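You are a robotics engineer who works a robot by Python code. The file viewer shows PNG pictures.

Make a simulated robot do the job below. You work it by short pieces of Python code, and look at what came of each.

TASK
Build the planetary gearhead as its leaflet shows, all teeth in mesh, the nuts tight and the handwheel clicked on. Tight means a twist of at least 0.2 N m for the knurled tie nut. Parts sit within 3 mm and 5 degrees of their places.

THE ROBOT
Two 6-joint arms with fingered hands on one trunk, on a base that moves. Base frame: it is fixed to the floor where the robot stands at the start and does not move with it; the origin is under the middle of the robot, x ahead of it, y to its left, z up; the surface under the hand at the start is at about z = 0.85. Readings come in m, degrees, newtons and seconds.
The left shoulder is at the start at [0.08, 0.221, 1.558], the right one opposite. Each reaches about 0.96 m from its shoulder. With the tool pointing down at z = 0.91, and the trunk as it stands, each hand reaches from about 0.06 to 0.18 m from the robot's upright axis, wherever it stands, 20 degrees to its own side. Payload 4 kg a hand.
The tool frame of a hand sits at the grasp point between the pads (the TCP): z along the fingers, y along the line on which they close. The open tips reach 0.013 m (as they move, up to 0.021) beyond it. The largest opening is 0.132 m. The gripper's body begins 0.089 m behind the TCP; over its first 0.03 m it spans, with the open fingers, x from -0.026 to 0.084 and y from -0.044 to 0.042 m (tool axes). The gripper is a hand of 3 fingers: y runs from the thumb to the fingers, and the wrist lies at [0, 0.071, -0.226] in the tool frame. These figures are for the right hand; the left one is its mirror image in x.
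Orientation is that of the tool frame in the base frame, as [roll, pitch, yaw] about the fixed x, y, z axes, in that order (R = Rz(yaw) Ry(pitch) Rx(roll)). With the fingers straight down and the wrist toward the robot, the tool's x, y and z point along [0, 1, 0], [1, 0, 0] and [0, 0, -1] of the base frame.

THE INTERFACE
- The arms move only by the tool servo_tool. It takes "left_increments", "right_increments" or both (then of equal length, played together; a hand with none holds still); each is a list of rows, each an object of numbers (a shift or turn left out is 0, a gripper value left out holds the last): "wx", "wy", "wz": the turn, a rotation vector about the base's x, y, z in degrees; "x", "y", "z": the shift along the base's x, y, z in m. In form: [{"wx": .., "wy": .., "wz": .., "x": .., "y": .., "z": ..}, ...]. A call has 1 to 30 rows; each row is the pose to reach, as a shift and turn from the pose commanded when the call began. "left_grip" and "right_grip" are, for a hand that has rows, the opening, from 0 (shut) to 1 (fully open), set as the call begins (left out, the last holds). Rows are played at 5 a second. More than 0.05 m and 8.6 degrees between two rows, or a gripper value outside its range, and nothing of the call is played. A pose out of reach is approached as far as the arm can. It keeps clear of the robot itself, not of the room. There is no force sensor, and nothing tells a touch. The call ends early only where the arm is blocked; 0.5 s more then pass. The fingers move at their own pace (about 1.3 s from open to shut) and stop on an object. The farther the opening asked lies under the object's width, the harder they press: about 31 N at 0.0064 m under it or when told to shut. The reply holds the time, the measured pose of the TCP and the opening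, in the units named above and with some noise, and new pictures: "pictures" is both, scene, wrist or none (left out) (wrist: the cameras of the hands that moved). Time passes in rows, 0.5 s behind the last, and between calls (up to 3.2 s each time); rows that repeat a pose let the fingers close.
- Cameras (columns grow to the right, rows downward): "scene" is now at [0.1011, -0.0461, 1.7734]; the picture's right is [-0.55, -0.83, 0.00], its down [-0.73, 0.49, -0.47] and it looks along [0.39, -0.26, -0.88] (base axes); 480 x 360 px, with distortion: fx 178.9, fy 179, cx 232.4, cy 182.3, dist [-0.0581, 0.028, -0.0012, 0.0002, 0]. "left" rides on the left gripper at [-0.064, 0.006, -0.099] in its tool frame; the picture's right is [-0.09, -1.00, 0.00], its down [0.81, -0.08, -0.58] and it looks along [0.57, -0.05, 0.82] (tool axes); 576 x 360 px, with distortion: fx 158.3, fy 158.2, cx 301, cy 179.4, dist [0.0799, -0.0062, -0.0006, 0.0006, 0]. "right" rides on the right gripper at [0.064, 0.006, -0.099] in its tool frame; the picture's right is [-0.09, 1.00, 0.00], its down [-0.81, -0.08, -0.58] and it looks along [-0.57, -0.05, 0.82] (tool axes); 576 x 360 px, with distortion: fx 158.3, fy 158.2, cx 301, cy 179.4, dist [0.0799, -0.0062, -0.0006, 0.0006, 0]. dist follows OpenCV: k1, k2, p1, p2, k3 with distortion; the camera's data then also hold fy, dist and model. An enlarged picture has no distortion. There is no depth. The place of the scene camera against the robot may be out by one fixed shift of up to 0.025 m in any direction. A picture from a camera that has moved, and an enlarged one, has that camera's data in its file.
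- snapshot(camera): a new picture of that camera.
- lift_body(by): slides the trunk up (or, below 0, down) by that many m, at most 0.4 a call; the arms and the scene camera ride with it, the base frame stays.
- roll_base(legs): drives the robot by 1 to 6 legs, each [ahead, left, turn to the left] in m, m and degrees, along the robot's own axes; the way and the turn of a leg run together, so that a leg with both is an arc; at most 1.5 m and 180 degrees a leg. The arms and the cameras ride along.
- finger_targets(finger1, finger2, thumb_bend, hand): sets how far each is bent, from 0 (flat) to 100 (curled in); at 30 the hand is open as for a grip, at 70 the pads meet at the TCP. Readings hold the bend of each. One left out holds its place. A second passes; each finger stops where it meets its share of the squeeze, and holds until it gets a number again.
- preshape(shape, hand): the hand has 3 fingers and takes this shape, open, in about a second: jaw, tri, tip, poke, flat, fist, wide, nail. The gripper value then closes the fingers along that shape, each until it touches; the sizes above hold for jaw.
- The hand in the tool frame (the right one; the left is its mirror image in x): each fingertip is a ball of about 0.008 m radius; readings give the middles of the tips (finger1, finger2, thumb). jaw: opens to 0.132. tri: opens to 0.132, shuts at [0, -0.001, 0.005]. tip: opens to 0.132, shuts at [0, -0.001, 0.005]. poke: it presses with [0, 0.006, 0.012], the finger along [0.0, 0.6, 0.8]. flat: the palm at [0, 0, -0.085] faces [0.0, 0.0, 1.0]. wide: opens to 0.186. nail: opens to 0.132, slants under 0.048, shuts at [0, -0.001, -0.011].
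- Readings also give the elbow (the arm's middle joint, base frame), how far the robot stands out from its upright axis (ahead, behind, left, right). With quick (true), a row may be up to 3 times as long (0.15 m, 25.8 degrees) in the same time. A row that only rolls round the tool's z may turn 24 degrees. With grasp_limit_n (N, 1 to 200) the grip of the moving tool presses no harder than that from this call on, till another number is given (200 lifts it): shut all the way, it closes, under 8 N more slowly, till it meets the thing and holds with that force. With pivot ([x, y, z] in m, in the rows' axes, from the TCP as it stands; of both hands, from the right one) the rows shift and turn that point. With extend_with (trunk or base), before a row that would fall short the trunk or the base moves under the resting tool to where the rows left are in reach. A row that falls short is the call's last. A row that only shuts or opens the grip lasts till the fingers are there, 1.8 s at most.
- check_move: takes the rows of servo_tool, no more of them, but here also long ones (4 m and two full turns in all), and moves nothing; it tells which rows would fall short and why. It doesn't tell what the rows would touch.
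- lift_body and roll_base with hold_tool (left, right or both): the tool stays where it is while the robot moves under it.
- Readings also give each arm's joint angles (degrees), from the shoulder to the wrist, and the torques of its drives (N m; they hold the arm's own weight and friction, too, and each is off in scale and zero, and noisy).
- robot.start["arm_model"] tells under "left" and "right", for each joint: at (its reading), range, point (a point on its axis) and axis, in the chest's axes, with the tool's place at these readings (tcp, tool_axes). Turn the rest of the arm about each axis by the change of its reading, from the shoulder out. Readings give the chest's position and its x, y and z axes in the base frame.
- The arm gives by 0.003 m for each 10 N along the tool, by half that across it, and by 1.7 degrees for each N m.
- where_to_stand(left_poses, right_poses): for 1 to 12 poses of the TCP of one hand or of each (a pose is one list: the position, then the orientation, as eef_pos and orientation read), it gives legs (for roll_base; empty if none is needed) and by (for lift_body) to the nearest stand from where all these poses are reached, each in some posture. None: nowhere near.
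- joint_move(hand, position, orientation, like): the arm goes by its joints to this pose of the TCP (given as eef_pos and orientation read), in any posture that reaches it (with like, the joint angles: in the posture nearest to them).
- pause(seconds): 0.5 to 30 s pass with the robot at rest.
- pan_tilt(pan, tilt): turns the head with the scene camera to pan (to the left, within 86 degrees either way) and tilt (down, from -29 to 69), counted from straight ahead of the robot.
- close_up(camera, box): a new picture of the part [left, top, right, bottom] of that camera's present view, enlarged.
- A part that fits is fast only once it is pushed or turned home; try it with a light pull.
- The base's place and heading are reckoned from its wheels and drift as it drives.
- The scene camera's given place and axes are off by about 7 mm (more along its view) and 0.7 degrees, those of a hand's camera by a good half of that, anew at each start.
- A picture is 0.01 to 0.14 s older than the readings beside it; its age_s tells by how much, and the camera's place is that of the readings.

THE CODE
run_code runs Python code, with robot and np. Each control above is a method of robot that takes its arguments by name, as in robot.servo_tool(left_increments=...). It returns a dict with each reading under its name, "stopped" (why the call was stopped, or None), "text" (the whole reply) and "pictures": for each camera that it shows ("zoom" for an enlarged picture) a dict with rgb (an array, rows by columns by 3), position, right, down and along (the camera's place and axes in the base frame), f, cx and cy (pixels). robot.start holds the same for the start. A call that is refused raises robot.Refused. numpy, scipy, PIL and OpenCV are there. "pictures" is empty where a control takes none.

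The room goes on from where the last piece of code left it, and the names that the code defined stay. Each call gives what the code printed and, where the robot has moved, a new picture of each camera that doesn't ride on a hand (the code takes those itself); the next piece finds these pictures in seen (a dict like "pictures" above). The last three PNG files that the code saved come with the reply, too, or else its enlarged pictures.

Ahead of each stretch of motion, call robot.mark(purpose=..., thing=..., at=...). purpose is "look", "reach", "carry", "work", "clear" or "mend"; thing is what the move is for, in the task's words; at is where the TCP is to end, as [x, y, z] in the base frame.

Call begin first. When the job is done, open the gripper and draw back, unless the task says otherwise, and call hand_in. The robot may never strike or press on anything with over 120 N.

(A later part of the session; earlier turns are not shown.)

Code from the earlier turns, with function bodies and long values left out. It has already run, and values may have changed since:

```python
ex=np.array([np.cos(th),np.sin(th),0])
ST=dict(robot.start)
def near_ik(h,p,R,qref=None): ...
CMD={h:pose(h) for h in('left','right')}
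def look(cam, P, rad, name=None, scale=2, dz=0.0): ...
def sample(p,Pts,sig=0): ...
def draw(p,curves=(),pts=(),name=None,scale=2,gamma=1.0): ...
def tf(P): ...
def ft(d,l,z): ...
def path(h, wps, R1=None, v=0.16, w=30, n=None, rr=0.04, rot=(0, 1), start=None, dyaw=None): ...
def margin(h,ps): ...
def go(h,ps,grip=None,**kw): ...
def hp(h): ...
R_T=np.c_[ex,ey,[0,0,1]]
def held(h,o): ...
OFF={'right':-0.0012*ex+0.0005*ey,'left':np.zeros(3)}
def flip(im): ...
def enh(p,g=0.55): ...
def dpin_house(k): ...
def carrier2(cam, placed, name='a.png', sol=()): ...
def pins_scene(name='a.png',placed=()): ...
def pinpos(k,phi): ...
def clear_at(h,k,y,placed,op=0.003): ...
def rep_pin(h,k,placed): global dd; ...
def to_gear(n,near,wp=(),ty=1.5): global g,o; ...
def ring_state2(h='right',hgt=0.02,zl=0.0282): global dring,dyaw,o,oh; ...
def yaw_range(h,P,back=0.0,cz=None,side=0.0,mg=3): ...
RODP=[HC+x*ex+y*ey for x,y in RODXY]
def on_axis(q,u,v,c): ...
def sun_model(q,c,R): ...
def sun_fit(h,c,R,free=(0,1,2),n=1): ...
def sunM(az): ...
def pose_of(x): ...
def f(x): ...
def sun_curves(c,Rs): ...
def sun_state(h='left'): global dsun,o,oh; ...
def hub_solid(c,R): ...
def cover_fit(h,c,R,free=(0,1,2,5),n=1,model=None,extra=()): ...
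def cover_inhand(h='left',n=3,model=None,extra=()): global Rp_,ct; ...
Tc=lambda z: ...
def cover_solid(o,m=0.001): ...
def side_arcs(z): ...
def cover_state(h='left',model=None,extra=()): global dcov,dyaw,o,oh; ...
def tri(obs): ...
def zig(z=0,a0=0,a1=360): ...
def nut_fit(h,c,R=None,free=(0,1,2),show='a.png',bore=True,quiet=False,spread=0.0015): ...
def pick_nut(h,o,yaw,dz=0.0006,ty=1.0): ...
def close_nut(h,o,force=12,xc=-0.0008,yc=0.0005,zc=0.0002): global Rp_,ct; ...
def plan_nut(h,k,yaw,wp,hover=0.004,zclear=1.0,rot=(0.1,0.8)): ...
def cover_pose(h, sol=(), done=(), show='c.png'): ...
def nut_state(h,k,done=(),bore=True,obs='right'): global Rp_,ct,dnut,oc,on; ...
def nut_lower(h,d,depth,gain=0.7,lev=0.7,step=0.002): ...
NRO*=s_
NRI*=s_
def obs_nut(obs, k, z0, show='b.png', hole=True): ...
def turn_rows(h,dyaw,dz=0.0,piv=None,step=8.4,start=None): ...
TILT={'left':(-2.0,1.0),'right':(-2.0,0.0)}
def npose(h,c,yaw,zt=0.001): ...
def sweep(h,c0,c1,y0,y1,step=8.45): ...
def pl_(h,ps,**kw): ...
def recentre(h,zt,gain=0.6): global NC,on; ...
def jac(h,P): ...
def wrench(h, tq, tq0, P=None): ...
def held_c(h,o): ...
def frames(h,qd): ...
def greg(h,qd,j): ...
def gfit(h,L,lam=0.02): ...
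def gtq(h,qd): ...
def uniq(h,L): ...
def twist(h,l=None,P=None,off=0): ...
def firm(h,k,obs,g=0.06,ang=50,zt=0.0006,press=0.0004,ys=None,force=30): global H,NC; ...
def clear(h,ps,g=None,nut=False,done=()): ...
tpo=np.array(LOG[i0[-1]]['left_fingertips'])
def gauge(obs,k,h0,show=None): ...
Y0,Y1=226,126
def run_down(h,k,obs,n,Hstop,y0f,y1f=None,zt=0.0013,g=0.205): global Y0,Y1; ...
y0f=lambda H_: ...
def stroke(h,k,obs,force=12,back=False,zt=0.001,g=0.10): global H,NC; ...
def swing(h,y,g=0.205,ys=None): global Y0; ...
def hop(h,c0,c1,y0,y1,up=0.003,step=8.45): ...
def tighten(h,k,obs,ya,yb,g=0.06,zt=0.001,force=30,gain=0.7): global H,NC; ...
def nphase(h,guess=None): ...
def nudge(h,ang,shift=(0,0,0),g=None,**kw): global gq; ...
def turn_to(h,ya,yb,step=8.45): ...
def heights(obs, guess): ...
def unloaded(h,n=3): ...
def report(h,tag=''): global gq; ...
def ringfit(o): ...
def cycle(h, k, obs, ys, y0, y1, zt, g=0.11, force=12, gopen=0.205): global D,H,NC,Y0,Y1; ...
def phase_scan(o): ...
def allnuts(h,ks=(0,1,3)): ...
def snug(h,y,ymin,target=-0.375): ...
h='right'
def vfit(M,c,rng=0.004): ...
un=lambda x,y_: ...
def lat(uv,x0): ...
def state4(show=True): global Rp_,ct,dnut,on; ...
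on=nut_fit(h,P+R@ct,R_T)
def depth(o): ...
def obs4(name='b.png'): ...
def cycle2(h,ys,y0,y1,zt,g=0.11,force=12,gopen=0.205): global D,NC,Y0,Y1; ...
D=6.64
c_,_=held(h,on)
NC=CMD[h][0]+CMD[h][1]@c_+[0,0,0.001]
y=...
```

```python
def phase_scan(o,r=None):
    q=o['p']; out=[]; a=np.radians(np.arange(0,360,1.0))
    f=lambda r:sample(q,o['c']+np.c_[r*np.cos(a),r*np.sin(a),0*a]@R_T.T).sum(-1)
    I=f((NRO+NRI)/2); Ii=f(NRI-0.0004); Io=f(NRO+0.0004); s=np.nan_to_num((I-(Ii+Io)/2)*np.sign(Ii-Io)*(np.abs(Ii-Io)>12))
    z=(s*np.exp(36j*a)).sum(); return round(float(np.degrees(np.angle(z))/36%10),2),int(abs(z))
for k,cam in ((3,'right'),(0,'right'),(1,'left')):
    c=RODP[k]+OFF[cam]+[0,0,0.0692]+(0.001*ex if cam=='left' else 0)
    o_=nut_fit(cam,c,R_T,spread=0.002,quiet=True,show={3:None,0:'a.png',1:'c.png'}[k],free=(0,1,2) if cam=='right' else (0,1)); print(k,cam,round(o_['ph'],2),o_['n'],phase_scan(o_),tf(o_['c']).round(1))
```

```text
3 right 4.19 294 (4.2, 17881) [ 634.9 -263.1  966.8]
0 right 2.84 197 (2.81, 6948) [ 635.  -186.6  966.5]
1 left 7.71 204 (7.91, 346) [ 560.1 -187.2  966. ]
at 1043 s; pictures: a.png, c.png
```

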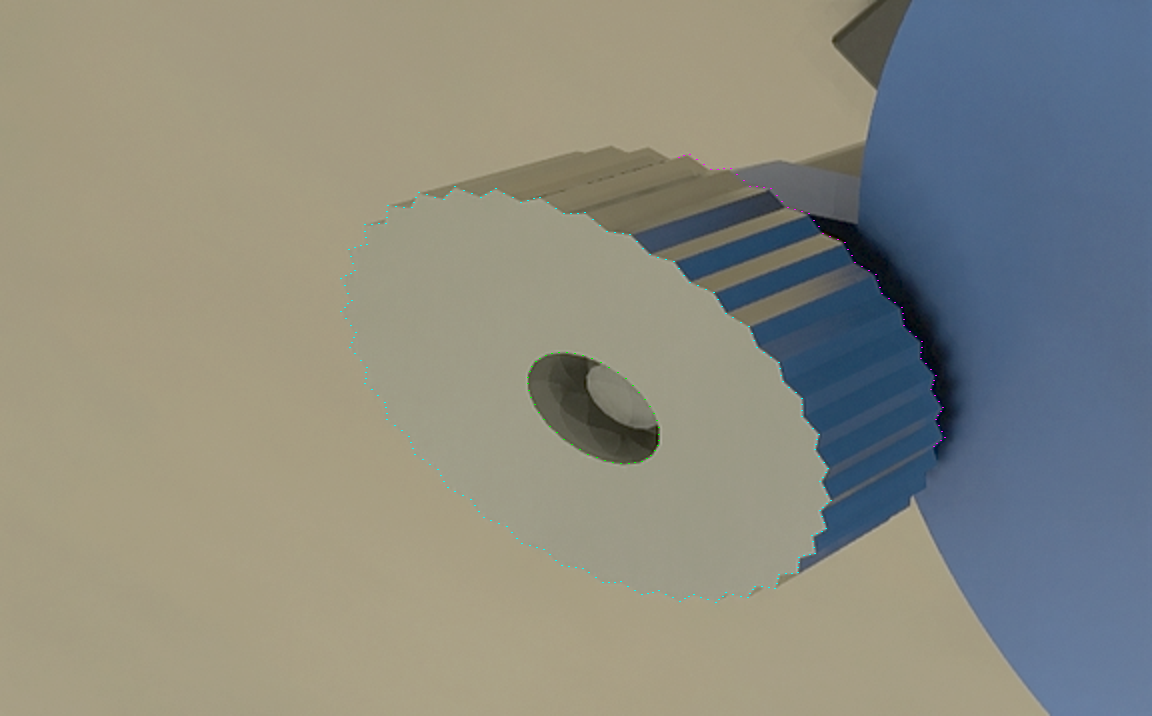

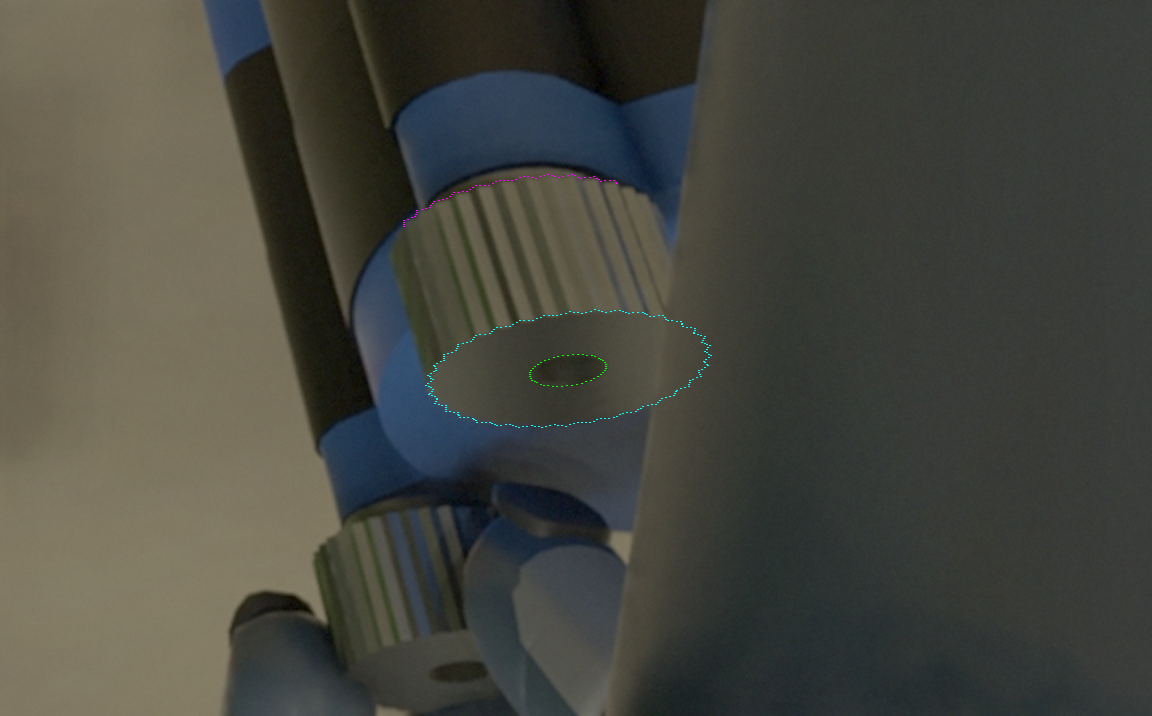

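```python
def snug(h,y,ymin,target=-0.48):
    pl_(h,[npose(h,NC,y)]*2+turn_to(h,y,y-7),grip=0.105,grasp_limit_n=16); y-=7; w,_=report(h)
    pl_(h,turn_to(h,y,y-6),grip=0.08,grasp_limit_n=24); y-=6; w,_=report(h)
    pl_(h,turn_to(h,y,y-6),grip=0.05,grasp_limit_n=32); y-=6; w,_=report(h)
    for i in range(5):
        tp=np.array(ST[h+'_fingertips'])
        if w[5]<target or y-6<ymin or tp[:2,1].min()<0.0100: break
        pl_(h,turn_to(h,y,y-6)); y-=6; w,_=report(h)
    return y,w
robot.mark(purpose='work',thing='knurled tie nut (fourth): tighten',at=CMD[h][0].tolist())
pl_(h,[CMD[h]]*2+hop(h,NC,NC,y,35,up=0.002),grip=0.205); y=35
c_=recentre(h,0.0021,gain=0.7); NC=NC+CMD[h][1]@np.array([-0.0005,0,0]); PH0=on['ph']; print((c_*1e3).round(1),PH0,depth(on)); gq=np.array([0,0,0.0018])
y,w=snug(h,y,-25); obs4()
```

```text
[ 0.3 -0.1  1.6] 6.984994323667592 2.56
 1047.8 yaw 28.2 lag 0.25 wind 0.1 n 209 d 2.46 nut [0.1 0.7 1.5] w [ 0.23 -2.79  1.48  0.   -0.   -0.1 ] y [ 16.3  13.7 -16.6] r [19.6 17.8 17.3]
 1048.6 yaw 22.3 lag 0.32 wind 0.3 n 199 d 2.52 nut [0.2 0.8 1.5] w [-0.85 -3.1   2.15  0.01 -0.   -0.2 ] y [ 15.5  13.7 -16.6] r [18.6 17.7 17.4]
 1049.3 yaw 16.6 lag 0.63 wind 0.7 n 197 d 2.38 nut [0.7 0.9 1.4] w [ 0.44 -3.3   2.27  0.   -0.01 -0.26] y [ 15.5  13.  -16.3] r [18.2 17.8 17.3]
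 1050.1 yaw 10.5 lag 0.50 wind 4.2 n 187 d 2.34 nut [1.  0.8 1.7] w [ 0.49 -4.7   2.55 -0.   -0.   -0.32] y [ 15.5  11.5 -16.3] r [18.1 16.7 17.2]
 1050.8 yaw 4.7 lag 0.72 wind 8.2 n 183 d 2.34 nut [1.  0.8 2. ] w [-0.05 -4.38  2.81  0.02 -0.   -0.36] y [ 15.5  11.5 -16.3] r [18.1 16.7 17.2]
 1051.7 yaw 358.6 lag 0.62 wind 2.5 n 188 d 2.32 nut [0.8 0.9 2.1] w [ 0.75 -4.47  0.71 -0.    0.   -0.45] y [ 15.5  11.5 -16.3] r [18.2 16.6 17.3]
 1052.5 yaw 353.0 lag 0.95 wind 6.7 n 183 d 2.34 nut [0.7 0.9 2.3] w [ 0.01 -4.81  0.29  0.   -0.01 -0.47] y [ 15.5  11.5 -16.3] r [18.3 16.5 17.2]
 1053.3 yaw 346.4 lag 0.44 wind -0.1 n 152 d 2.28 nut [0.3 0.7 5.9] w [ 0.8  -3.71 -7.43 -0.01  0.   -0.2 ] y [ 14.5  11.5 -11.6] r [18.2 16.3 12.3]
at 1053 s; pictures: scene, a.png, b.png
```

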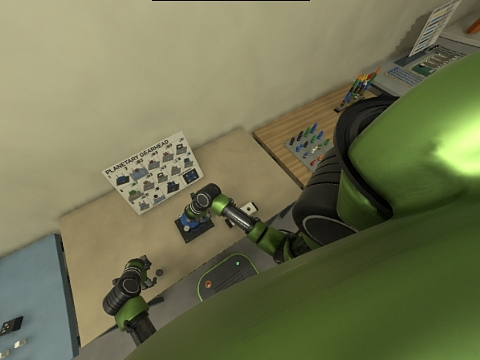

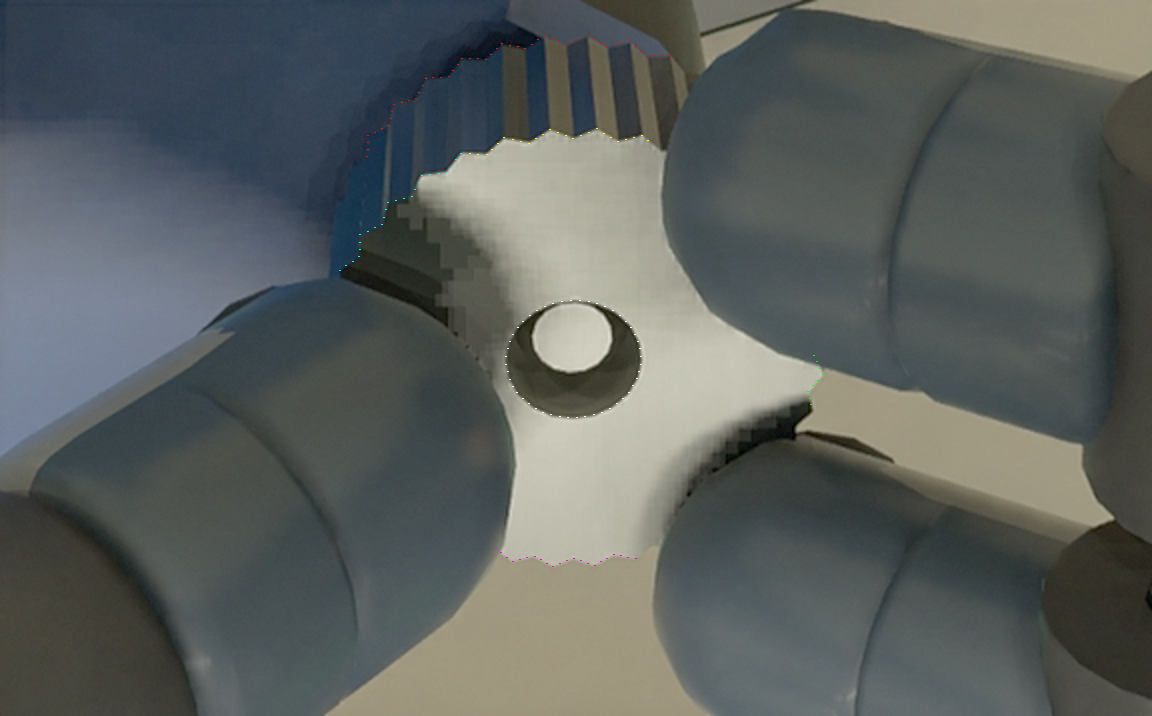

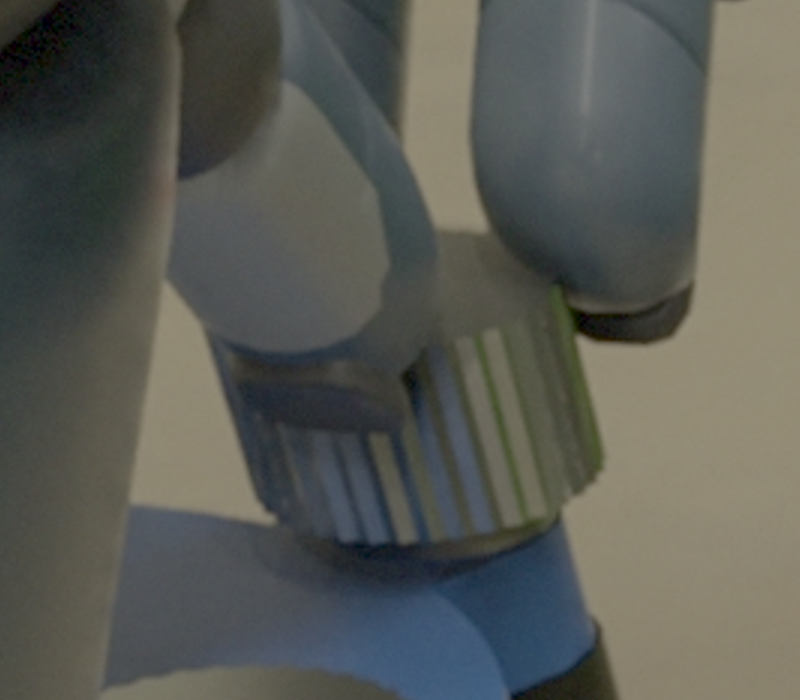

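```python
tpr=tpo*[-1,1,1]
NP={3:ft(634.9,-263.1,966.8),0:ft(635.0,-186.6,966.6),1:ft(558.7,-186.8,966.4)}
def goto_nut(h,k,yaw,zup=1.006):
    global NC,PH0,gq
    P0,R0=CMD[h]; NC=NP[k]+[0,0,0.0012]; T,R=npose(h,NC,yaw)
    ps=[CMD[h]]+path(h,[np.r_[P0[:2],zup],np.r_[T[:2],zup],T],R,v=0.1,w=32,rr=0.016,rot=(0.2,0.75)); ps=ps+[ps[-1]]
    clear(h,ps[3:],tpr,done=(0,1,2,3)); return ps
ps=goto_nut(h,3,20)
robot.mark(purpose='reach',thing='knurled tie nut (first), for its last turn',at=ps[-1][0].tolist())
go(h,ps,grip=0.225); y=20
c_=recentre(h,0.0016,gain=0.8); PH0=on['ph']; print((c_*1e3).round(1),PH0,depth(on),twist(h).round(2)); allnuts(h,(3,2,0,1))
```

```text
12 shaft 9.4 hub 3.6 rods [np.float64(24.1), np.float64(32.7), np.float64(10.4), np.float64(3.2)] body 2.8 wheel 258.6 leaf 177.4 (14.3, 5.9) (np.float64(0.020180519814634867), np.float64(6.340326340326348))
rows 15 margin (14.3, 5.9) step [0.015 6.34 ]
right t 1057.2 pos [ 0.5162 -0.4561  0.9694] ori [178.8, 0.0, 1.0] err mm [ 1.5 -0.6  0.4] deg [-0.2 -0.  -0. ] open 0.0303
[-1.7 -0.9  2.9] 4.374975298384293 2.56 [ 0.06  0.11 -1.46  0.   -0.   -0.03]
1057.2 3 depth 2.58 ph 4.37 271 [ 634.5 -262.7  966.3]
1057.2 2 depth 2.6 ph 7.20 303 [ 558.3 -262.7  966.4]
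1057.2 0 depth 2.52 ph 2.95 291 [ 634.5 -186.5  966.5]
1057.2 1 depth 3.56 ph 8.87 17 [ 570.1 -191.   972.5]
at 1057 s; pictures: scene, a.png
```

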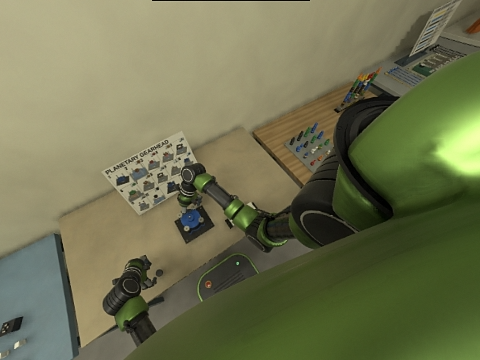

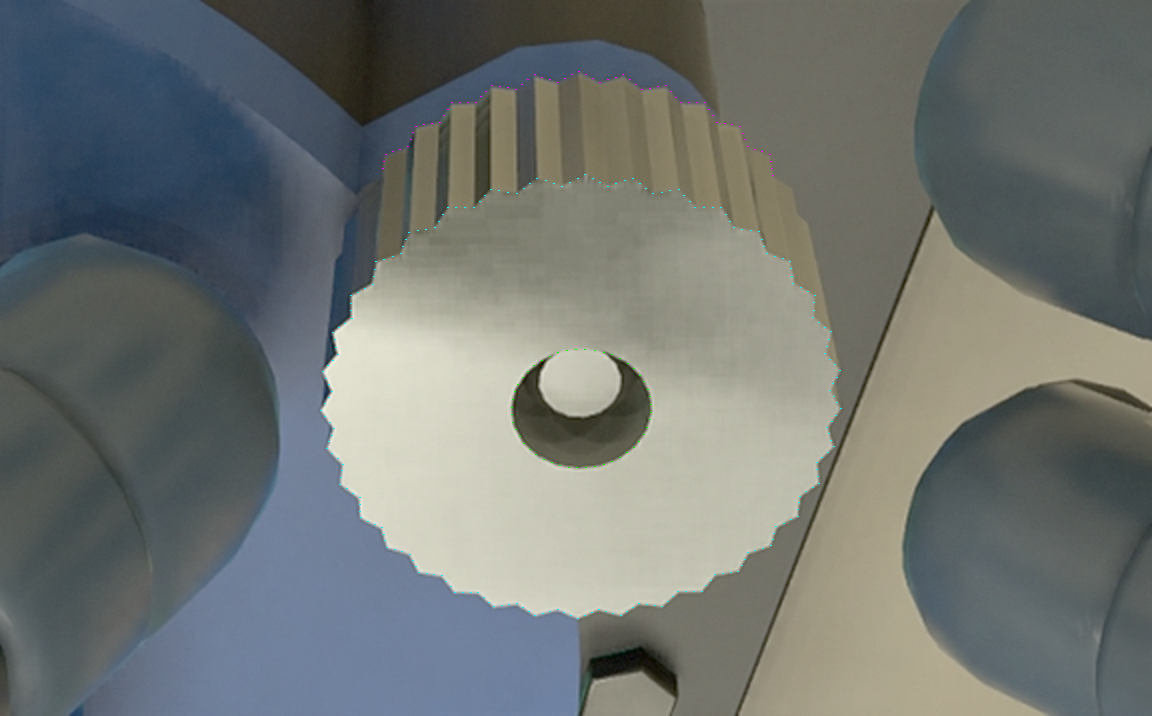

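```python
def snug(h,y,ymin,target=-0.435):
    pl_(h,[npose(h,NC,y)]*2+turn_to(h,y,y-5),grip=0.105,grasp_limit_n=16); y-=5; w,_=report(h)
    pl_(h,turn_to(h,y,y-5),grip=0.07,grasp_limit_n=26); y-=5; w,_=report(h)
    pl_(h,turn_to(h,y,y-6),grip=0.05,grasp_limit_n=32); y-=6; w,o_=report(h)
    for i in range(5):
        tp=np.array(ST[h+'_fingertips'])
        if w[5]<target or y-6<ymin or tp[:2,1].min()<0.0100 or gq[2]>0.003: break
        pl_(h,turn_to(h,y,y-6)); y-=6; w,o_=report(h)
    print('loaded phase',o_['ph']); return y,w
NC=NC+CMD[h][1]@np.array([-0.0004,0,0]); pl_(h,[npose(h,NC,y)]*2); c_=recentre(h,0.0014,gain=0.5); print((c_*1e3).round(1),on['ph'])
robot.mark(purpose='work',thing='knurled tie nut (first): last turn',at=CMD[h][0].tolist()); gq=np.array([0,0,0.0014])
y,w=snug(h,y,-40)
```

```text
[-0.3  0.   2. ] 4.332654368492835
 1059.6 yaw 15.4 lag 0.43 wind 0.1 n 203 d 2.34 nut [-0.   1.1  1.4] w [-2.3  -1.97  1.02 -0.01 -0.01 -0.07] y [ 15.7  15.1 -16.6] r [18.9 18.5 17.7]
 1060.4 yaw 10.5 lag 0.54 wind 0.4 n 190 d 2.36 nut [-0.   0.9  1.3] w [-1.71 -3.1   0.57  0.01 -0.   -0.16] y [ 15.1  13.8 -16.6] r [18.4 17.7 17.5]
 1061.2 yaw 4.4 lag 0.43 wind 2.3 n 190 d 2.36 nut [0.2 1.1 1.1] w [ 0.04 -3.37  0.82 -0.01 -0.   -0.31] y [ 15.1  13.8 -16.1] r [18.  17.7 17.3]
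 1062.0 yaw 358.6 lag 0.62 wind 5.1 n 188 d 2.34 nut [0.8 1.  1.1] w [ 0.36 -4.52 -0.08  0.    0.01 -0.2 ] y [ 15.1  12.7 -16.1] r [17.8 16.8 17.1]
 1062.8 yaw 352.6 lag 0.62 wind -0.3 n 199 d 2.34 nut [0.7 0.9 1.1] w [ 0.05 -6.16  0.77  0.   -0.01 -0.29] y [ 15.1  12.7 -16.1] r [17.9 16.8 17. ]
 1063.5 yaw 346.5 lag 0.51 wind 4.1 n 191 d 2.32 nut [0.8 0.9 1.3] w [-1.63 -6.41  3.25  0.01 -0.01 -0.36] y [ 15.1  12.7 -16.1] r [17.8 16.9 17. ]
 1064.4 yaw 340.8 lag 0.81 wind 8.0 n 192 d 2.3 nut [0.6 1.  1.5] w [-1.1  -5.76  2.49  0.    0.   -0.42] y [ 15.1  12.7 -16.1] r [17.9 16.7 17.1]
 1065.1 yaw 334.9 lag 0.86 wind 2.0 n 198 d 2.3 nut [0.6 1.  1.4] w [-1.39 -5.93  2.77 -0.01 -0.01 -0.5 ] y [ 15.1  12.7 -16.1] r [17.9 16.7 17.1]
loaded phase 2.332425955422628
at 1065 s; pictures: scene, a.png
```

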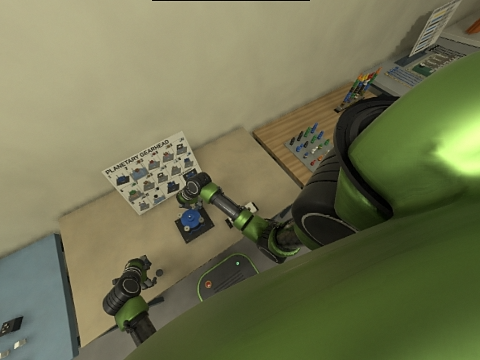

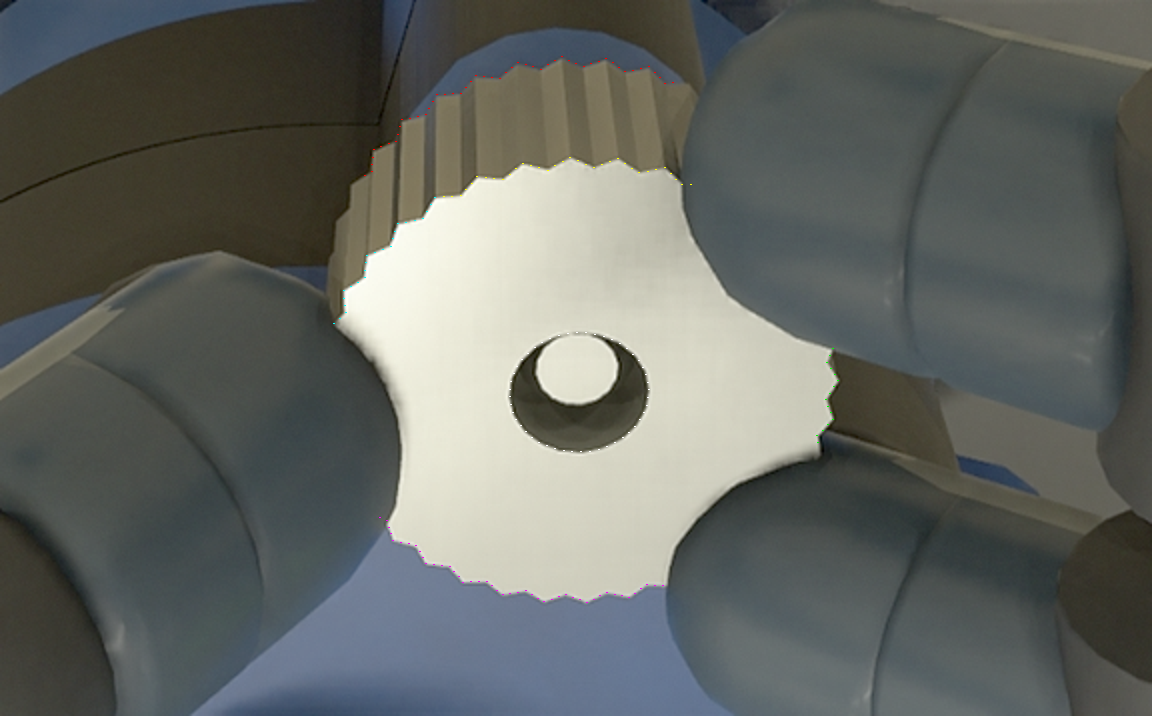

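```python
TRK=[]
def track(h,ks):
    out=[]
    for k in ks:
        try:
            o_=nut_fit(h,RODP[k]+OFF[h]+[0,0,0.0692],R_T,spread=0.002,quiet=True,show=None); s_=phase_scan(o_)
            if o_['n']>120 and np.linalg.norm((o_['c']-RODP[k])[:2])<0.005: out.append((k,round(o_['ph'],2),s_[0],depth(o_))); TRK.append((ST['time'],h,k,round(o_['ph'],2)))
        except Exception as e: pass
    print('t',ST['time'],out)
track(h,(0,1,2))
ps=goto_nut(h,0,54)
if margin(h,ps)[0]>1:
    robot.mark(purpose='reach',thing='knurled tie nut (third), for its last turn',at=ps[-1][0].tolist())
    go(h,ps,grip=0.225); y=54
    c_=recentre(h,0.0015,gain=0.8); PH0=on['ph']; print((c_*1e3).round(1),PH0,depth(on),twist(h).round(2)); track(h,(1,2,3))
```

```text
t 1065.1 [(1, 7.6, 7.65, 2.36), (2, 7.2, 7.19, 2.36)]
29 shaft 27.6 hub 23.0 rods [np.float64(2.9), np.float64(30.9), np.float64(33.0), np.float64(1.8)] body 2.1 wheel 215.9 leaf 176.7 (1.8, 5.2) (np.float64(0.006222507499852523), np.float64(6.46464646464648))
rows 32 margin (1.8, 5.2) step [6.000e-03 6.465e+00]
Traceback (most recent call last):
  File "code303", line 14, in <module>
    go(h,ps,grip=0.225); y=54
    ~~^^^^^^^^^^^^^^^^^
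  File "code25", line 30, in go
    r=play(**{h:ps},**kw); note(h); return r
  File "code10", line 36, in play
    r=upd(robot.servo_tool(**a,**kw))
          ~~~~~~~~~~~~~~~~^^^^^^^^^^
Refused: the rows must be a list of 1 to 30 entries
at 1065 s; pictures: 2115_zoom.png, 2116_zoom.png, 2117_zoom.png
```

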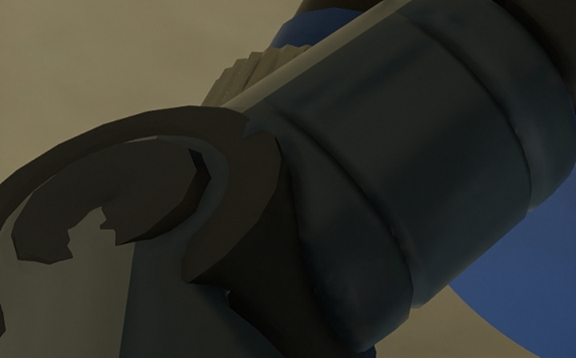

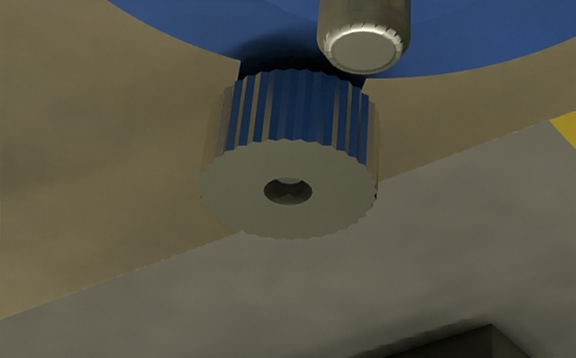

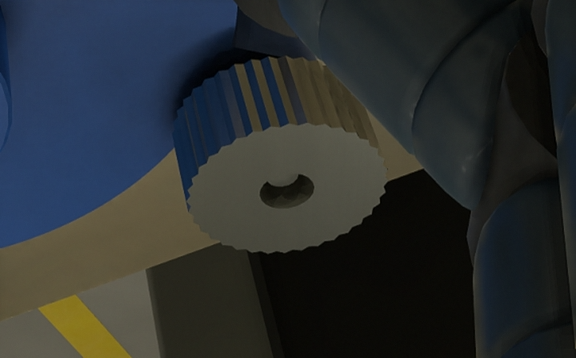

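```python
def goto_nut(h,k,yaw,zup=1.006):
    global NC,PH0,gq
    P0,R0=CMD[h]; NC=NP[k]+[0,0,0.0004]; T,R=npose(h,NC,yaw)
    ps=[CMD[h]]+path(h,[np.r_[P0[:2],zup],np.r_[T[:2],zup],T],R,v=0.1,w=36,rr=0.016,rot=(0.13,0.85)); ps=ps+[ps[-1]]
    clear(h,ps[3:],tpr,done=(0,1,2,3)); return ps
ps=goto_nut(h,0,52,zup=1.0)
if margin(h,ps)[0]>1 and len(ps)<=30:
    robot.mark(purpose='reach',thing='knurled tie nut (third), for its last turn',at=ps[-1][0].tolist())
    go(h,ps,grip=0.225); y=52
    c_=recentre(h,0.0013,gain=0.8); PH0=on['ph']; print((c_*1e3).round(1),PH0,depth(on),twist(h).round(2)); track(h,(1,2,3))
```

```text
20 shaft 25.0 hub 22.6 rods [np.float64(2.9), np.float64(31.8), np.float64(33.5), np.float64(2.1)] body 1.3 wheel 215.2 leaf 178.2 (4.9, 6.2) (np.float64(0.008178216837306565), np.float64(6.878306878306886))
rows 23 margin (4.9, 6.2) step [0.008 6.878]
right t 1070.5 pos [ 0.5398 -0.3837  0.9698] ori [178.8, 0.0, 32.7] err mm [ 0.2 -0.5  1.8] deg [-0.17 -0.11 -0.3 ] open 0.03
[-0.8 -1.6  2.9] 2.9631853179481267 2.58 [ 0.11  0.22 -1.65 -0.01  0.01 -0.  ]
t 1070.5 [(2, 7.18, 7.21, 3.2), (3, 3.18, 3.23, 2.62)]
at 1071 s; pictures: scene, a.png
```

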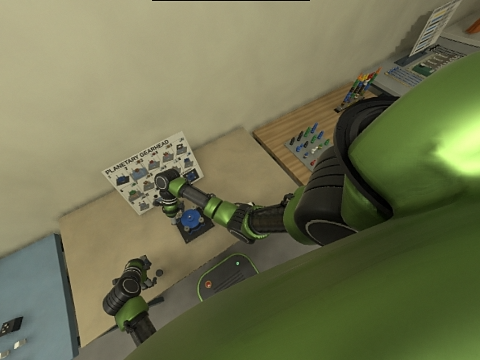

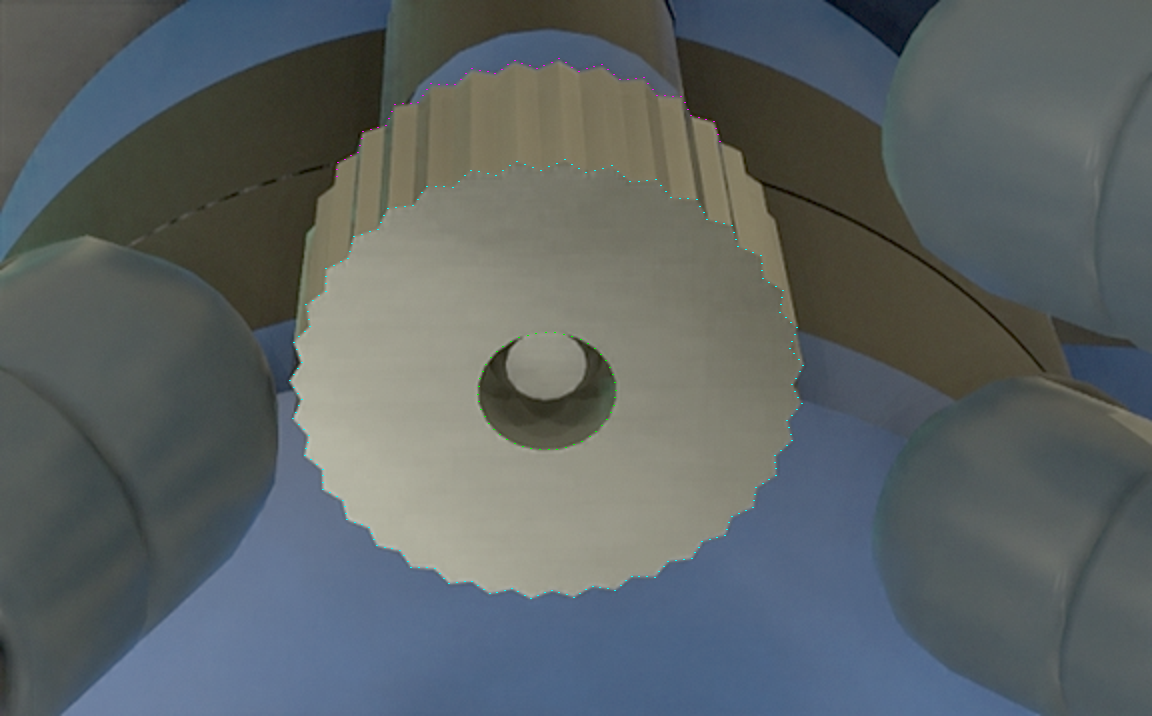

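```python
NC=NC+CMD[h][1]@np.array([-0.0004,0,0]); pl_(h,[npose(h,NC,y)]*2); c_=recentre(h,0.0013,gain=0.5); print((c_*1e3).round(1),on['ph'])
robot.mark(purpose='work',thing='knurled tie nut (third): last turn',at=CMD[h][0].tolist()); gq=np.array([0,0,0.0013])
y,w=snug(h,y,4); track(h,(1,2,3))
```

```text
[-0.1 -1.2  0.4] 2.970370411251624
 1073.3 yaw 47.2 lag 0.20 wind -0.0 n 210 d 2.36 nut [ 0.3 -0.   0.8] w [ 1.61 -1.67  2.02  0.02 -0.   -0.07] y [ 14.8  14.2 -17.9] r [18.9 18.6 17.9]
 1073.9 yaw 42.3 lag 0.32 wind 0.3 n 190 d 2.32 nut [0.7 0.5 0.7] w [ 1.58 -1.43  3.29  0.02 -0.   -0.27] y [ 13.8  12.5 -16.7] r [17.6 17.7 17.2]
 1074.7 yaw 36.7 lag 0.66 wind 2.1 n 190 d 2.34 nut [0.7 0.7 0.4] w [ 1.46  0.64  1.39  0.   -0.   -0.35] y [ 13.8  12.5 -16.8] r [17.5 17.6 17.5]
 1075.5 yaw 30.7 lag 0.70 wind 6.8 n 195 d 2.3 nut [0.7 0.6 0.4] w [ 1.78 -1.45  0.15 -0.01  0.01 -0.3 ] y [ 13.8  12.5 -16.8] r [17.6 17.6 17.4]
 1076.2 yaw 24.5 lag 0.54 wind 1.3 n 190 d 2.34 nut [0.7 0.6 0.4] w [ 1.47 -2.43  1.03 -0.01  0.   -0.38] y [ 13.8  12.5 -16.8] r [17.6 17.6 17.4]
 1077.0 yaw 18.6 lag 0.58 wind 6.0 n 189 d 2.3 nut [0.7 0.6 0.5] w [ 0.93 -2.81  1.8   0.01 -0.   -0.54] y [ 13.8  12.5 -16.8] r [17.6 17.6 17.4]
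loaded phase 6.968613820327467
t 1077.0 [(1, 7.44, 7.49, 2.38), (2, 6.99, 7.03, 3.2)]
at 1077 s; pictures: scene, a.png
```

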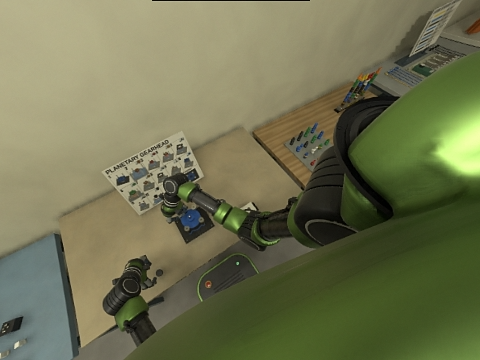

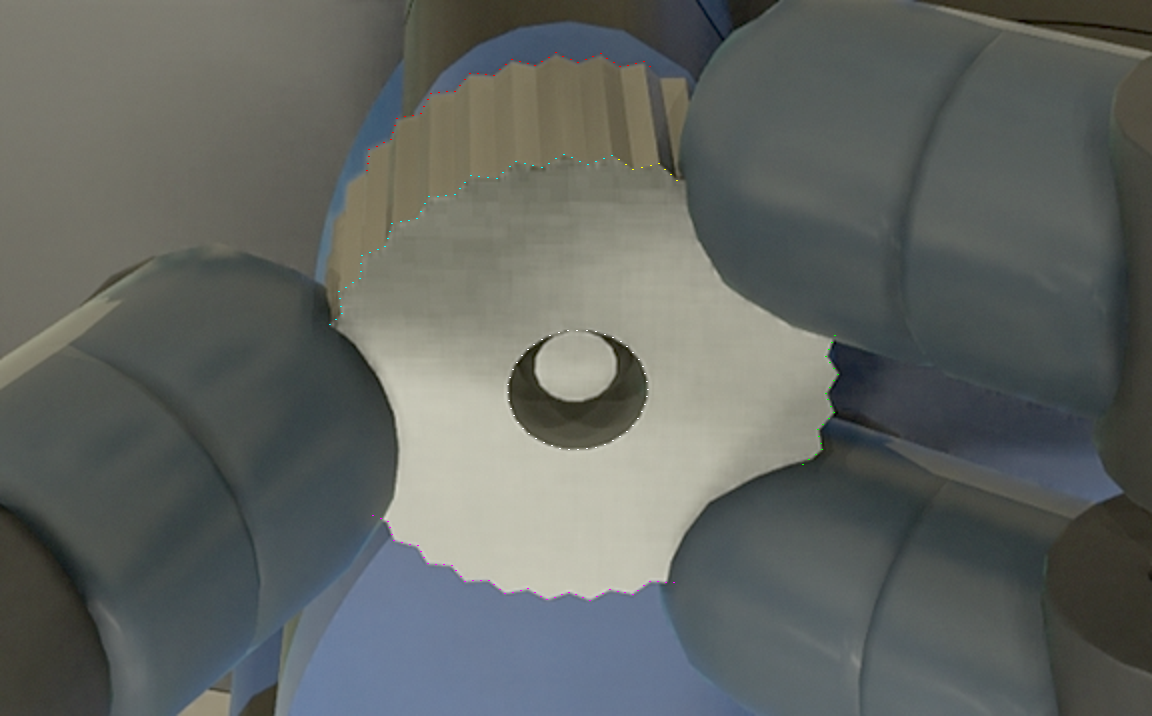

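```python
ps=goto_nut(h,1,-6,zup=1.007)
if margin(h,ps)[0]>1 and len(ps)<=30:
    robot.mark(purpose='reach',thing='knurled tie nut (second), for its last turn',at=ps[-1][0].tolist())
    go(h,ps,grip=0.215); y=-6
    c_=recentre(h,0.0013,gain=0.8); PH0=on['ph']; print((c_*1e3).round(1),PH0,depth(on),twist(h).round(2)); track(h,(0,2,3))
print([(y_,round(float(near_ik(h,*npose(h,NC,y_))[1]))) for y_ in (-35,-40,-44,-46)])
```

```text
9 shaft 14.1 hub 6.2 rods [np.float64(20.5), np.float64(2.9), np.float64(20.7), np.float64(41.2)] body 1.1 wheel 186.5 leaf 193.7 (24.5, 6.3) (np.float64(0.03270766763003385), np.float64(4.444444444444447))
rows 12 margin (24.5, 5.4) step [0.019 4.444]
right t 1080.3 pos [ 0.4675 -0.3606  0.9705] ori [178.8, -0.1, -25.2] err mm [ 0.  -2.1  2.7] deg [-0.22 -0.01 -0.2 ] open 0.0281
[-1.8 -0.7  3.5] 7.609171077785454 2.56 [ 0.58  0.46 -3.53  0.01  0.01 -0.03]
t 1080.3 [(0, 7.74, 7.74, 2.52), (2, 7.17, 7.18, 2.62)]
[(-35, 15), (-40, 8), (-44, 2), (-46, -1)]
at 1080 s; pictures: scene, a.png
```

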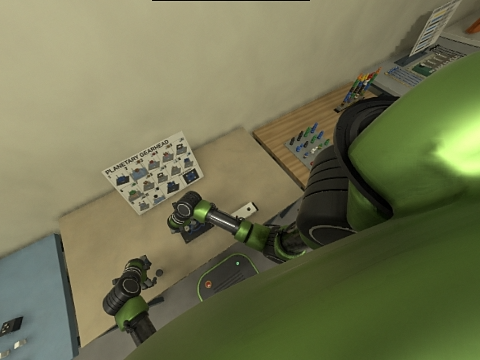

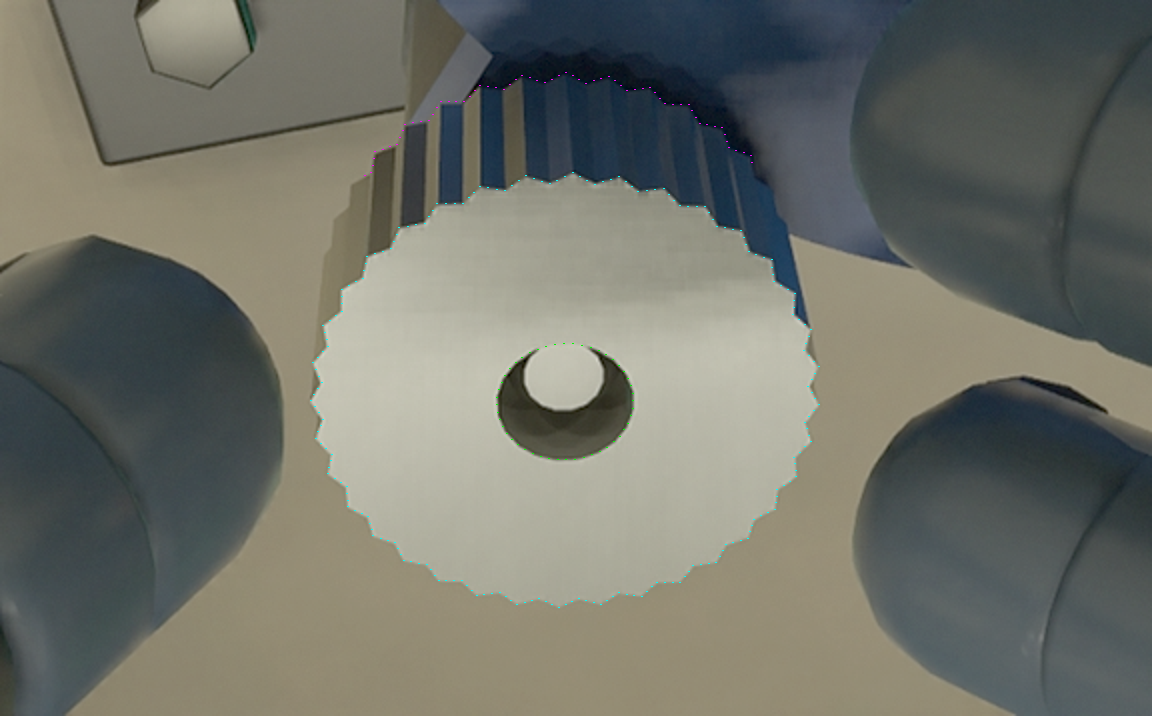

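```python
y=-3; NC=NC+CMD[h][1]@np.array([-0.0003,0,-0.0005]); pl_(h,[npose(h,NC,y)]*2); c_=recentre(h,0.0013,gain=0.5); print((c_*1e3).round(1),on['ph'])
robot.mark(purpose='work',thing='knurled tie nut (second): last turn',at=CMD[h][0].tolist()); gq=np.array([0,0,0.0013])
y,w=snug(h,y,-44); track(h,(0,2,3))
```

```text
[-0.7  0.6  2.6] 7.550426735339197
 1082.7 yaw 352.3 lag 0.30 wind 0.3 n 207 d 2.32 nut [-0.4  0.7  1.5] w [-0.19 -2.79 -0.21 -0.   -0.   -0.16] y [ 15.1  14.4 -16.8] r [18.7 17.8 17.5]
 1083.5 yaw 347.5 lag 0.53 wind 0.8 n 187 d 2.34 nut [-0.6  0.8  1.5] w [-2.12 -3.94  0.75 -0.   -0.   -0.16] y [ 14.4  13.8 -16.8] r [18.7 17.3 17.6]
 1084.2 yaw 341.3 lag 0.31 wind 0.9 n 173 d 2.32 nut [-1.8  0.7  1.3] w [-3.85 -2.22  0.39 -0.02 -0.   -0.24] y [ 11.7  13.8 -16.8] r [17.5 16.6 17.6]
 1084.9 yaw 335.4 lag 0.41 wind 2.2 n 184 d 2.32 nut [-2.4  0.7  1.1] w [-3.63 -0.41 -0.31 -0.01 -0.01 -0.23] y [ 11.7  14.5 -16.8] r [18.  17.1 17.6]
 1085.7 yaw 329.7 lag 0.74 wind 6.2 n 182 d 2.3 nut [-2.5  0.9  1. ] w [-4.39  1.29 -0.45 -0.02 -0.01 -0.33] y [ 11.7  14.5 -15.5] r [17.9 16.8 16.6]
 1086.8 yaw 323.6 lag 0.57 wind 0.4 n 180 d 2.3 nut [-2.8  1.   1.1] w [-5.57  2.    2.26 -0.02 -0.01 -0.49] y [ 11.7  14.5 -15.5] r [18.1 16.6 16.7]
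loaded phase 7.181475739367842
t 1086.8 [(0, 7.97, 8.0, 2.26), (2, 7.21, 7.28, 2.42)]
at 1087 s; pictures: scene, a.png
```

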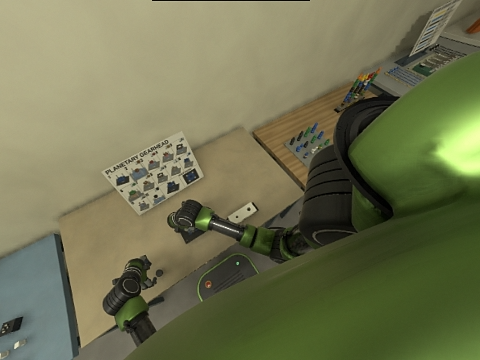

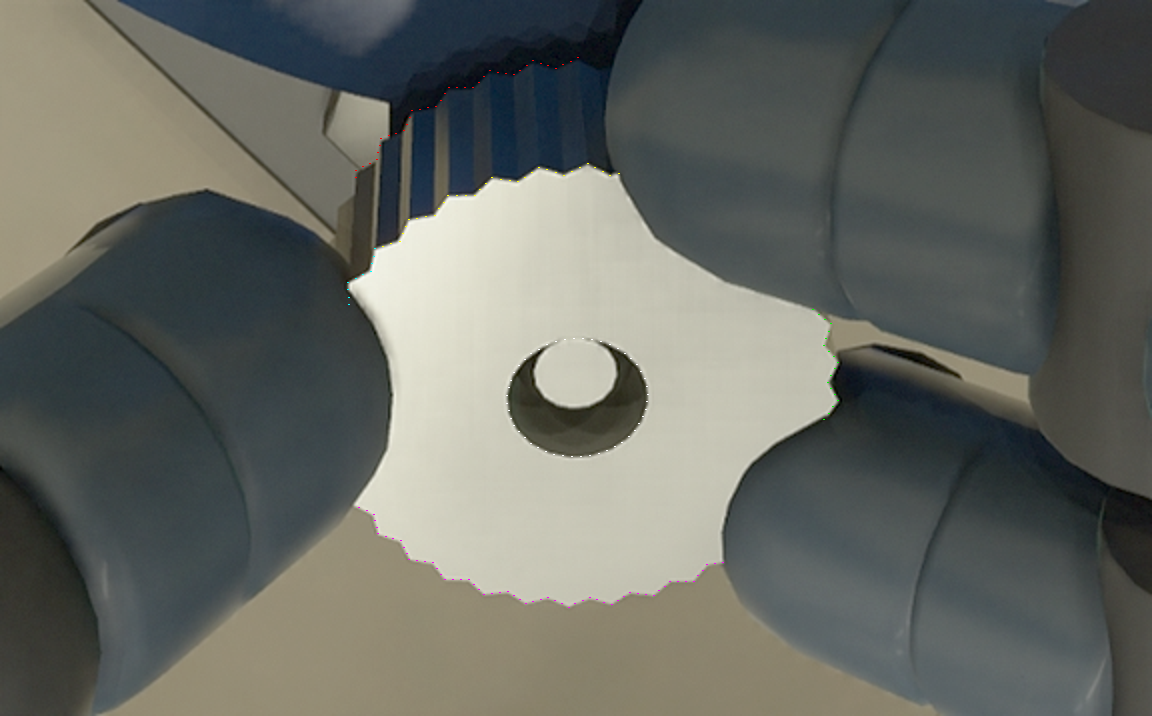

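```python
pl_(h,turn_to(h,y,y-5)); y-=5; w,o1=report(h); print('loaded phase',o1['ph'])
NP[2]=ft(558.5,-262.9,966.4); ps=goto_nut(h,2,30,zup=1.004)
if margin(h,ps)[0]>1 and len(ps)<=30:
    robot.mark(purpose='reach',thing='knurled tie nut (fourth), for its last turn',at=ps[-1][0].tolist())
    go(h,ps,grip=0.225); y=30
    c_=recentre(h,0.0012,gain=0.8); PH0=on['ph']; print((c_*1e3).round(1),PH0,depth(on),twist(h).round(2)); track(h,(0,1,3))
```

```text
1087.5 yaw 318.5 lag 0.45 wind 4.2 n 181 d 2.28 nut [-2.9  1.   0.9] w [-5.24  2.9   1.31 -0.02 -0.01 -0.49] y [ 11.8  14.5 -15.5] r [18.7 16.5 16.7]
loaded phase 3.42053729892369
18 shaft 27.3 hub 24.0 rods [np.float64(42.5), np.float64(1.7), np.float64(2.9), np.float64(35.6)] body 1.1 wheel 202.2 leaf 243.5 (4.2, 9.4) (np.float64(0.009734900988387207), np.float64(7.017543859649131))
rows 21 margin (4.2, 9.4) step [0.01  7.018]
right t 1092.7 pos [ 0.4444 -0.4327  0.9677] ori [178.8, -0.2, 10.8] err mm [ 1.9 -2.3 -0.1] deg [-0.16 -0.23 -0.2 ] open 0.0288
[-1.6 -1.6  2. ] 7.165270531821697 2.6 [ 0.16  0.13 -2.37  0.   -0.01 -0.01]
t 1092.7 [(1, 4.15, 4.18, 2.5), (3, 3.06, 3.08, 2.48)]
at 1093 s; pictures: scene, a.png
```

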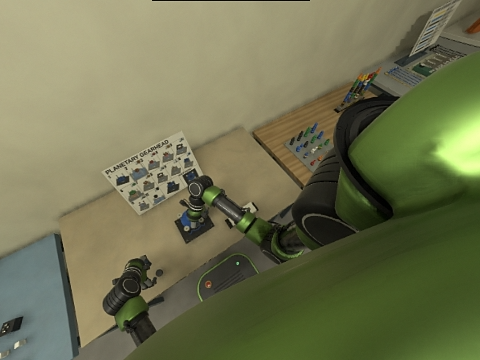

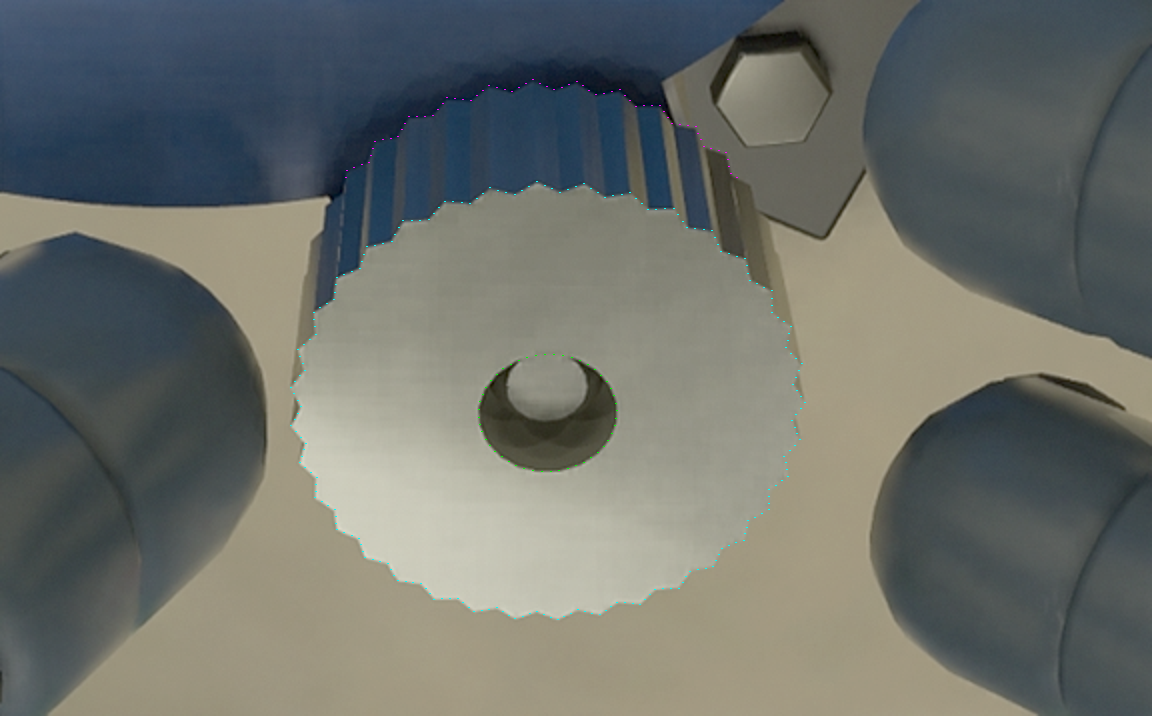

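```python
NC=NC+CMD[h][1]@np.array([-0.0005,0,0]); pl_(h,[npose(h,NC,y)]*2); c_=recentre(h,0.0011,gain=0.5); print((c_*1e3).round(1),on['ph'])
robot.mark(purpose='work',thing='knurled tie nut (fourth): last turn',at=CMD[h][0].tolist()); gq=np.array([0,0,0.0012])
y,w=snug(h,y,-25); track(h,(0,1,3)); obs4()
```

```text
[ 0.5 -0.8  0.5] 7.232819003175887
 1095.2 yaw 25.4 lag 0.36 wind -0.0 n 211 d 2.46 nut [0.7 0.9 0.7] w [ 1.14 -1.22  2.94  0.01 -0.01 -0.18] y [ 15.1  13.7 -17.8] r [18.1 18.2 18.7]
 1096.0 yaw 20.6 lag 0.55 wind 0.4 n 202 d 2.42 nut [0.6 1.1 0.8] w [ 2.03 -1.72  4.61 -0.   -0.01 -0.36] y [ 15.1  12.4 -16.2] r [17.9 16.9 17.3]
 1096.9 yaw 14.7 lag 0.74 wind 2.2 n 194 d 2.38 nut [0.5 1.2 0.8] w [ 1.51 -1.23  2.64  0.01 -0.01 -0.43] y [ 15.1  12.4 -16.2] r [17.9 16.7 17.4]
 1097.7 yaw 8.3 lag 0.29 wind 1.8 n 195 d 2.3 nut [-1.2  1.1  1.5] w [-2.37 -1.16  3.77 -0.   -0.   -0.2 ] y [ 13.7  14.1 -16.2] r [18.  17.  17.4]
 1098.5 yaw 2.5 lag 0.52 wind 1.9 n 195 d 2.32 nut [-1.9  1.   1.5] w [-6.28 -1.32  2.52 -0.01 -0.   -0.36] y [ 13.7  15.2 -16.2] r [18.6 17.3 17.3]
 1099.2 yaw 356.9 lag 0.95 wind 2.2 n 187 d 2.3 nut [-2.6  1.   1.7] w [-6.2  -2.32  3.95 -0.    0.   -0.46] y [ 12.2  15.2 -16.2] r [18.4 16.8 17.4]
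loaded phase 4.965509455783957
t 1099.2 [(0, 7.85, 7.87, 2.3), (1, 4.25, 4.24, 2.32), (3, 3.18, 3.18, 2.14)]
at 1099 s; pictures: scene, a.png, b.png
```

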